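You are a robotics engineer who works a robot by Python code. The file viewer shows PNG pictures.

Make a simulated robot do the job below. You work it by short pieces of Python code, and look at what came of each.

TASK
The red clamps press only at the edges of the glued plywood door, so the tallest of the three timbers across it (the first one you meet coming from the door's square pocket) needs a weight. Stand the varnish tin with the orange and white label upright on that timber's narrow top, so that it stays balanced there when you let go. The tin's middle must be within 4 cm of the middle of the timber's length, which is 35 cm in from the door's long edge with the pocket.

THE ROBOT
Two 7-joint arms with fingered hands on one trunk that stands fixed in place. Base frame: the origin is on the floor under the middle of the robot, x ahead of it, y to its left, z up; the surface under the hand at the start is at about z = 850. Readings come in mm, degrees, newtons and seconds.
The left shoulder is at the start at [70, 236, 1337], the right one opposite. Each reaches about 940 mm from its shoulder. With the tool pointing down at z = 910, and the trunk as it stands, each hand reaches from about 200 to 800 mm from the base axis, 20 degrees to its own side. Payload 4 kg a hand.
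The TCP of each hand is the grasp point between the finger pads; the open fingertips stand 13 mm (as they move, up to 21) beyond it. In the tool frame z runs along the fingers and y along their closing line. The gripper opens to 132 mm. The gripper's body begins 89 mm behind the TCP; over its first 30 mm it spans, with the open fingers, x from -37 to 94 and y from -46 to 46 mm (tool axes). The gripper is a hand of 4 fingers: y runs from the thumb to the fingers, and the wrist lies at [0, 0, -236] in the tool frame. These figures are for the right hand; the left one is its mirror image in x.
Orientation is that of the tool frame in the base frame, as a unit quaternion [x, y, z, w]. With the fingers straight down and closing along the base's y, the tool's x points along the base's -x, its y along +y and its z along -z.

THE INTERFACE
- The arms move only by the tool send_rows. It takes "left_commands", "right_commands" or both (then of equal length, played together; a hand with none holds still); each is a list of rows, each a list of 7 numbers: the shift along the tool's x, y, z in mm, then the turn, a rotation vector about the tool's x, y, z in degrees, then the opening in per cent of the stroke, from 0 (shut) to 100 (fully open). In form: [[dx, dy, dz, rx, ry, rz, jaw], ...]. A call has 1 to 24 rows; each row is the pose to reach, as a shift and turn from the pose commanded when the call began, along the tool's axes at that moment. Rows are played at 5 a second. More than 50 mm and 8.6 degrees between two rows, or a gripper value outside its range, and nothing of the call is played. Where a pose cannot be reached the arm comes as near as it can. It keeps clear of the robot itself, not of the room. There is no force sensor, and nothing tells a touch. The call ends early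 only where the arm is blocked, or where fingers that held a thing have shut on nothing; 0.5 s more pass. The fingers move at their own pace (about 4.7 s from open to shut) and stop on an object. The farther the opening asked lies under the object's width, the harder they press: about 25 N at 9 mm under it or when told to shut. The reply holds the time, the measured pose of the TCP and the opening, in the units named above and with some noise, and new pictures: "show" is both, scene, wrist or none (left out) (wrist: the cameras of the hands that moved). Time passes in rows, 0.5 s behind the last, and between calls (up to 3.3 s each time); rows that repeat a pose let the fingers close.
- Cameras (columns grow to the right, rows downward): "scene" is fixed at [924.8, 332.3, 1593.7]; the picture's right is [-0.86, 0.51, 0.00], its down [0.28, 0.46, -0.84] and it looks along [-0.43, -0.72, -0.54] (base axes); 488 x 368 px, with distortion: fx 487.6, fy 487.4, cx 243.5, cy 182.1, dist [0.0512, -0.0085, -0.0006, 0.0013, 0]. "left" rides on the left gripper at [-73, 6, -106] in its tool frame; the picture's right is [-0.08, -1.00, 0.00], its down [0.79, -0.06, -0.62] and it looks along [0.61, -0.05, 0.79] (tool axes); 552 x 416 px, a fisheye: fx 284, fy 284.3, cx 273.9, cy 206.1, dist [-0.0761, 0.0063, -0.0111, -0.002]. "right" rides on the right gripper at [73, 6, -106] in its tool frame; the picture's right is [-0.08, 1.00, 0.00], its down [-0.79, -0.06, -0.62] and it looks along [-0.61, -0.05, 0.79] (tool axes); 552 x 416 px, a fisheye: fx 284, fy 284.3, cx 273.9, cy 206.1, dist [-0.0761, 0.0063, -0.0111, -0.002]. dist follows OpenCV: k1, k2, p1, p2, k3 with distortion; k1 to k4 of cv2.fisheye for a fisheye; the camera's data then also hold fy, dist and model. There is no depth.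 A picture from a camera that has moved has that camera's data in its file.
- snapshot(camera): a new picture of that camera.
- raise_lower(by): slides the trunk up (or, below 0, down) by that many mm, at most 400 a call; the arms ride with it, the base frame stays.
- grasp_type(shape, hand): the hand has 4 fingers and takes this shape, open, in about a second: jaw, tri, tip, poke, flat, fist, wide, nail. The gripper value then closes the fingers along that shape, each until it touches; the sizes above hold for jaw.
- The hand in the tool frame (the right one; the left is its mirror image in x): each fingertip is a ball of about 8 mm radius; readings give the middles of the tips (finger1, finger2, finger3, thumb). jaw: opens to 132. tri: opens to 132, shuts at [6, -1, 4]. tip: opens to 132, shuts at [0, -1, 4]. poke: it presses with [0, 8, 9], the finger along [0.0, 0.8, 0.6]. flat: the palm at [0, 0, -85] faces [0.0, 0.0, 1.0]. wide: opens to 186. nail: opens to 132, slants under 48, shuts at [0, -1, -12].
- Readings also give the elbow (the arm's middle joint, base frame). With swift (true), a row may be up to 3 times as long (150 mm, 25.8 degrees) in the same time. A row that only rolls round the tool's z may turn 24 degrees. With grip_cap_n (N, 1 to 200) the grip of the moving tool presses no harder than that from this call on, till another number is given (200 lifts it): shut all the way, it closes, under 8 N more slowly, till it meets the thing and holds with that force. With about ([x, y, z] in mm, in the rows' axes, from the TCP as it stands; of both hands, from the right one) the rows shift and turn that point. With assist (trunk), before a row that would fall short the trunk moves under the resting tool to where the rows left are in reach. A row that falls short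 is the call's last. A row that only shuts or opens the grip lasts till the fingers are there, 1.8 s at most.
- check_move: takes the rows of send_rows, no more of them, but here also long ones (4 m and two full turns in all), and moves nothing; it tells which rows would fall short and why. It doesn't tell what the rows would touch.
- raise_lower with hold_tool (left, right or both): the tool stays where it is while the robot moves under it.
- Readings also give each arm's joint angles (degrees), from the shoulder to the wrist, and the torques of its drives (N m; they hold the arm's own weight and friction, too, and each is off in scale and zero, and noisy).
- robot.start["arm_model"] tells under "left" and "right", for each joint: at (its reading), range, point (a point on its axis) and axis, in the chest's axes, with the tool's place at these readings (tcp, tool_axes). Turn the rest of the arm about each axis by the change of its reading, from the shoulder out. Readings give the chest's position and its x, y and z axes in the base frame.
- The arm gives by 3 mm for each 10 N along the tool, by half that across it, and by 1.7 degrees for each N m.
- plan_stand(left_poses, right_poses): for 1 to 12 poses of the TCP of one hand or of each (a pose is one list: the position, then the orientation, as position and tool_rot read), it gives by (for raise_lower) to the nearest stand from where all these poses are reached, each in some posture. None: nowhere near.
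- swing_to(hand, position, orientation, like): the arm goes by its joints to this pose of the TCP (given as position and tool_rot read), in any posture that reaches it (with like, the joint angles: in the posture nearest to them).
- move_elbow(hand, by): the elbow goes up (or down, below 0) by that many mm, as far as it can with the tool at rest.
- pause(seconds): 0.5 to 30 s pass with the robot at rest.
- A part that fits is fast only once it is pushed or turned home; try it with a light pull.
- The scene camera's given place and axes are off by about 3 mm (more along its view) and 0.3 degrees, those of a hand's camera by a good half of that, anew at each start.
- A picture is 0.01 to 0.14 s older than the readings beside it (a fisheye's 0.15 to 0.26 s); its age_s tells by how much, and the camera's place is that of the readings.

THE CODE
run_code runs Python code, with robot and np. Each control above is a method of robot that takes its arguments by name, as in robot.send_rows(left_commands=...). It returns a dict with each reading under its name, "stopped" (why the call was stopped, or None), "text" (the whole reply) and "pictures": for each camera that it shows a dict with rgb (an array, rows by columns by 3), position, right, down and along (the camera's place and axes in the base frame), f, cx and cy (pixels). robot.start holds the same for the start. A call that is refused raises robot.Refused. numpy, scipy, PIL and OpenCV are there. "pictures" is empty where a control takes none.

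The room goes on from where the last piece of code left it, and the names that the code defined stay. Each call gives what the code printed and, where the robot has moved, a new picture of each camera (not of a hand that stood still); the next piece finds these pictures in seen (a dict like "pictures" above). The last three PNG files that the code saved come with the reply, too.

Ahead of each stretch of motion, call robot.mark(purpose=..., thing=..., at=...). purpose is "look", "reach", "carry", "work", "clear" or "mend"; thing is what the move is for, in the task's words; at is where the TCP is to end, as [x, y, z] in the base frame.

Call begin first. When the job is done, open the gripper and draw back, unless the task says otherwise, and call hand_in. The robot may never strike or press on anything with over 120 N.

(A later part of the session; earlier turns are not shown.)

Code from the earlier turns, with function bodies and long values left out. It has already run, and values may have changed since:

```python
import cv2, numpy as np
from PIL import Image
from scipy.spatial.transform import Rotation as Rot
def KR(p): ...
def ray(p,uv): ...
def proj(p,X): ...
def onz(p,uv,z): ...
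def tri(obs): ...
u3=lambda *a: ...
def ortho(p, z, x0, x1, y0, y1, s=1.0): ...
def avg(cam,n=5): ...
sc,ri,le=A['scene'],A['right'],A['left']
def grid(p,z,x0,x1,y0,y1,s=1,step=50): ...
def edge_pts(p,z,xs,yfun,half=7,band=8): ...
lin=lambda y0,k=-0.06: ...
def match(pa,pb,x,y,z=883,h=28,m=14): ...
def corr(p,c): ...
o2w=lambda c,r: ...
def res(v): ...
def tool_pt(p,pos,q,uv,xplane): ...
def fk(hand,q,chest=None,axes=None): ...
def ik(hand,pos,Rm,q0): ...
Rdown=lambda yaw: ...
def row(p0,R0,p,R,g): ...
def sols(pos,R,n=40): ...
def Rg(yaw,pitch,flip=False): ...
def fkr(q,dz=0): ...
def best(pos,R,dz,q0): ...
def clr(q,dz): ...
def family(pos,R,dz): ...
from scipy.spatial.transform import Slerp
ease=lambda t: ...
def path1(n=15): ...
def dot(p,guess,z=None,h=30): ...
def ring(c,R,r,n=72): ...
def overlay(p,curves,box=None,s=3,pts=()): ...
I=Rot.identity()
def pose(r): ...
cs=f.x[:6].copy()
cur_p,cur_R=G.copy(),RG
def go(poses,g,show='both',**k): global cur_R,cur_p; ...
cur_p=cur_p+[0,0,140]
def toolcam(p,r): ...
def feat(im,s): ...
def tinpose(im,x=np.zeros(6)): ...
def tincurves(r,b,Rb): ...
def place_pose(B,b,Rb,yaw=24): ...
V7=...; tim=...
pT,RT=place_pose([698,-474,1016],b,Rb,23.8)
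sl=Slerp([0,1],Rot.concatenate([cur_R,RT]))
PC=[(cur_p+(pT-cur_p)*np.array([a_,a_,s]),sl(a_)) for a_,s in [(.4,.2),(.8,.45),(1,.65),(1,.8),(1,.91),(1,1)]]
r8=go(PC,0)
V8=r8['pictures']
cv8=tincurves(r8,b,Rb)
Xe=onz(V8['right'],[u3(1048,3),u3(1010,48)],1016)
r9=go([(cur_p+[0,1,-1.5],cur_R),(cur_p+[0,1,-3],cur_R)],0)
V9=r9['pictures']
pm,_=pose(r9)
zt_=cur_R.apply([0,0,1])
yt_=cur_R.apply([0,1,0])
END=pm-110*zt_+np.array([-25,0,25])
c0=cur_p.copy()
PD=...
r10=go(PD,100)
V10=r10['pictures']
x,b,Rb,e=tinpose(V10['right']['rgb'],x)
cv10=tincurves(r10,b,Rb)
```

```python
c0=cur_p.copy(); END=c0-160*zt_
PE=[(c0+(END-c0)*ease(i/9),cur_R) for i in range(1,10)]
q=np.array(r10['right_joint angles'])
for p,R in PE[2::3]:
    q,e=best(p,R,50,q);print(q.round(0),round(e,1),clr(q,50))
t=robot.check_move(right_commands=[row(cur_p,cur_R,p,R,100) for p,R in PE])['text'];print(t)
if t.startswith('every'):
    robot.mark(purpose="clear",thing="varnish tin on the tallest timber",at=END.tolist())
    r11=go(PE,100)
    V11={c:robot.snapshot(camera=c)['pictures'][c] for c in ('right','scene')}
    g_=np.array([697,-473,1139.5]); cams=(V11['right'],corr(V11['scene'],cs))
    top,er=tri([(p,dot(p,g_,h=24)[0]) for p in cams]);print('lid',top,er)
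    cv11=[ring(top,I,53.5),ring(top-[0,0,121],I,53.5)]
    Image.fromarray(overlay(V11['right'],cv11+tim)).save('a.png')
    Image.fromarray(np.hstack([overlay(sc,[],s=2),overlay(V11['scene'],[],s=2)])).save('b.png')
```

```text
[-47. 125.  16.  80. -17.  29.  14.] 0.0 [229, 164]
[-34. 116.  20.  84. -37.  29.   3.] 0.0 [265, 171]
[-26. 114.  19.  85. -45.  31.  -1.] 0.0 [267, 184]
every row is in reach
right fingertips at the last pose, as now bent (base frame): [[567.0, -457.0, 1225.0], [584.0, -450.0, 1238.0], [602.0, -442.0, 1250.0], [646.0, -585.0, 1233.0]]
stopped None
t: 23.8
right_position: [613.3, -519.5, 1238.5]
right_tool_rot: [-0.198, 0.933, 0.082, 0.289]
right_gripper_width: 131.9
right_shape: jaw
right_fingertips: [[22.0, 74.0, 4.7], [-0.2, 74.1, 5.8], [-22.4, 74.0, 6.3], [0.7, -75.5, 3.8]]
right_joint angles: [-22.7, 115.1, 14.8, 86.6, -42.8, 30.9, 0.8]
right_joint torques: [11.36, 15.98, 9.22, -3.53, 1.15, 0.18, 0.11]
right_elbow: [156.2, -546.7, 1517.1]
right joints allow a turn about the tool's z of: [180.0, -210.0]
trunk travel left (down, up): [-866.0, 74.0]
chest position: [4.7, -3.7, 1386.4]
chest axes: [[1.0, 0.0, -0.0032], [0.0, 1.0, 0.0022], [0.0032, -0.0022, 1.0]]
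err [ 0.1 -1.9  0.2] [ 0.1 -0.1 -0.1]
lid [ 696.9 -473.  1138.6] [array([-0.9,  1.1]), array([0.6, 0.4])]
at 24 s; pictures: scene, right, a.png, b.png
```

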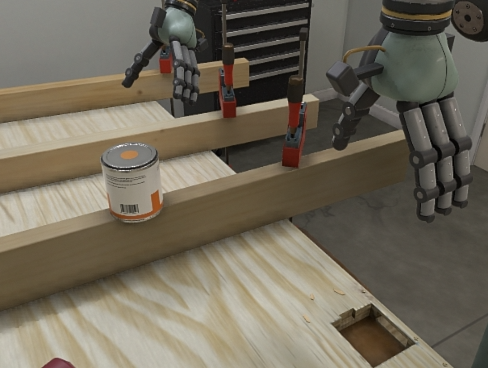

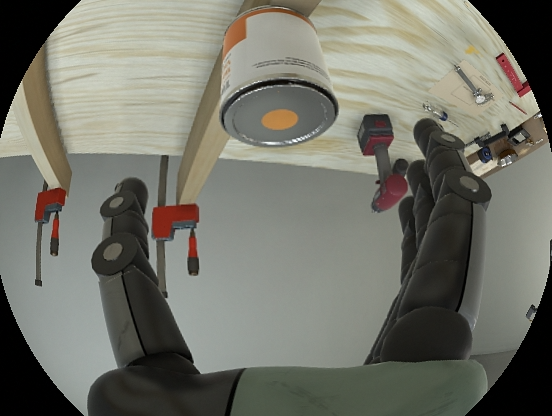

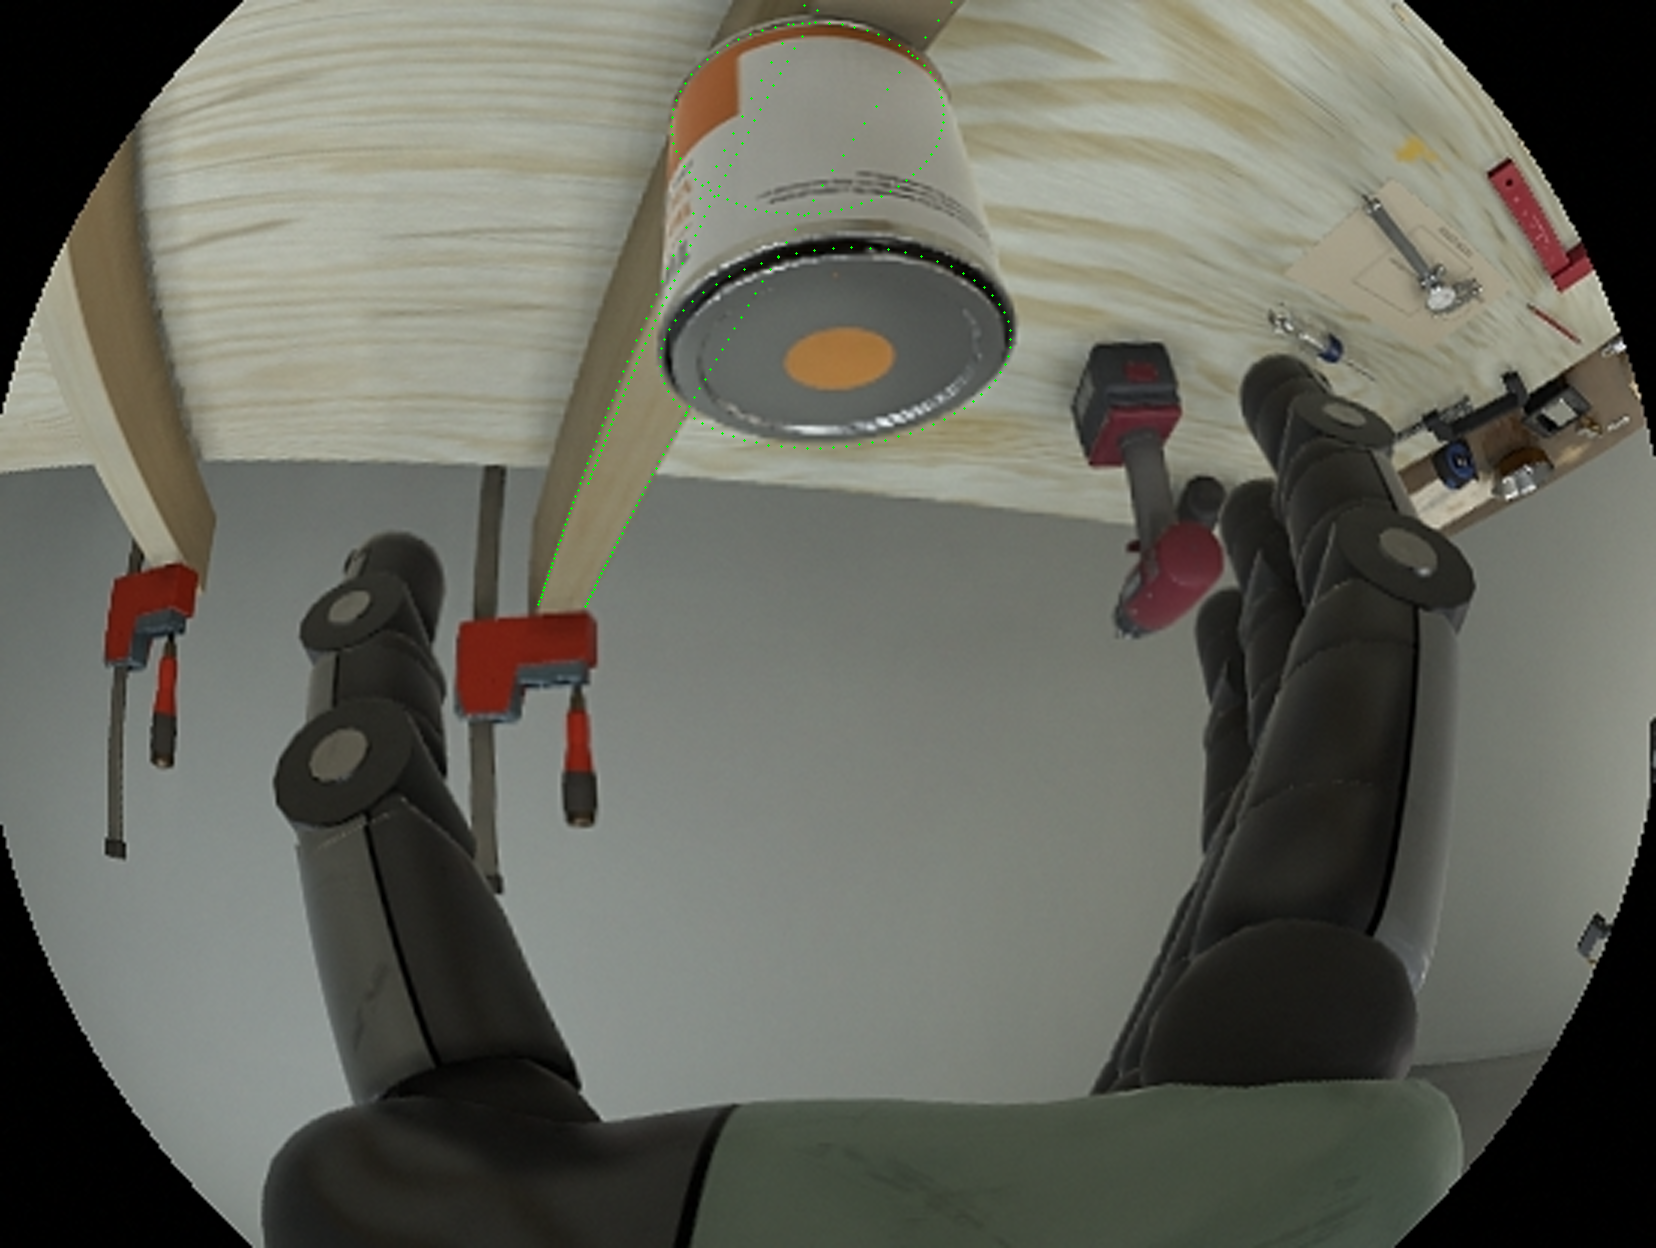

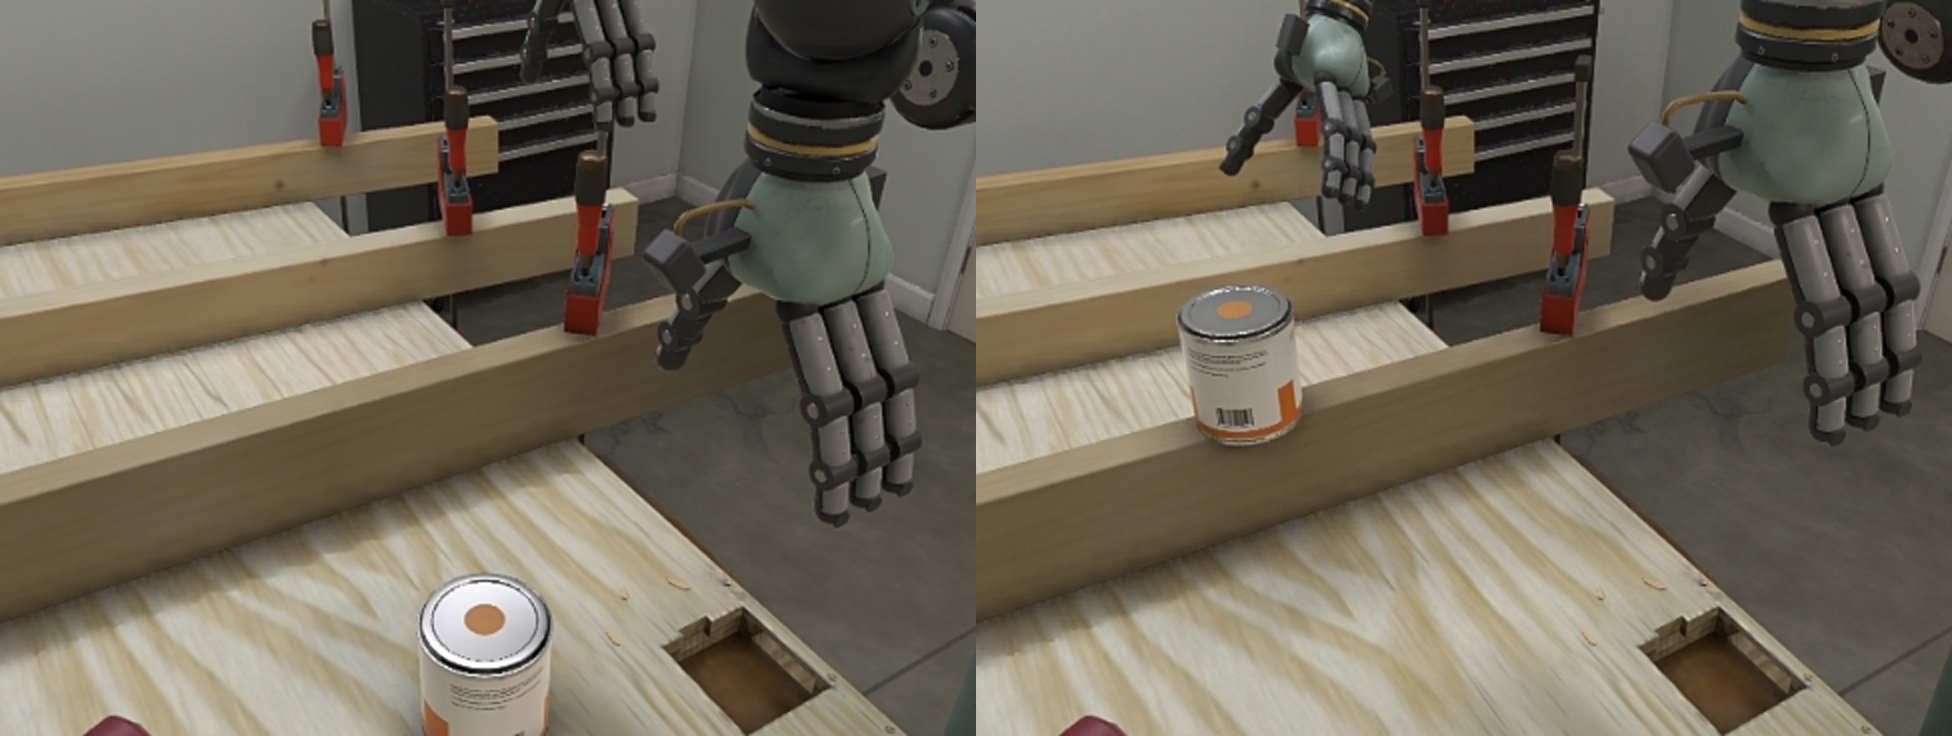

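Request:
hand_in()

```text
Handed in.
```

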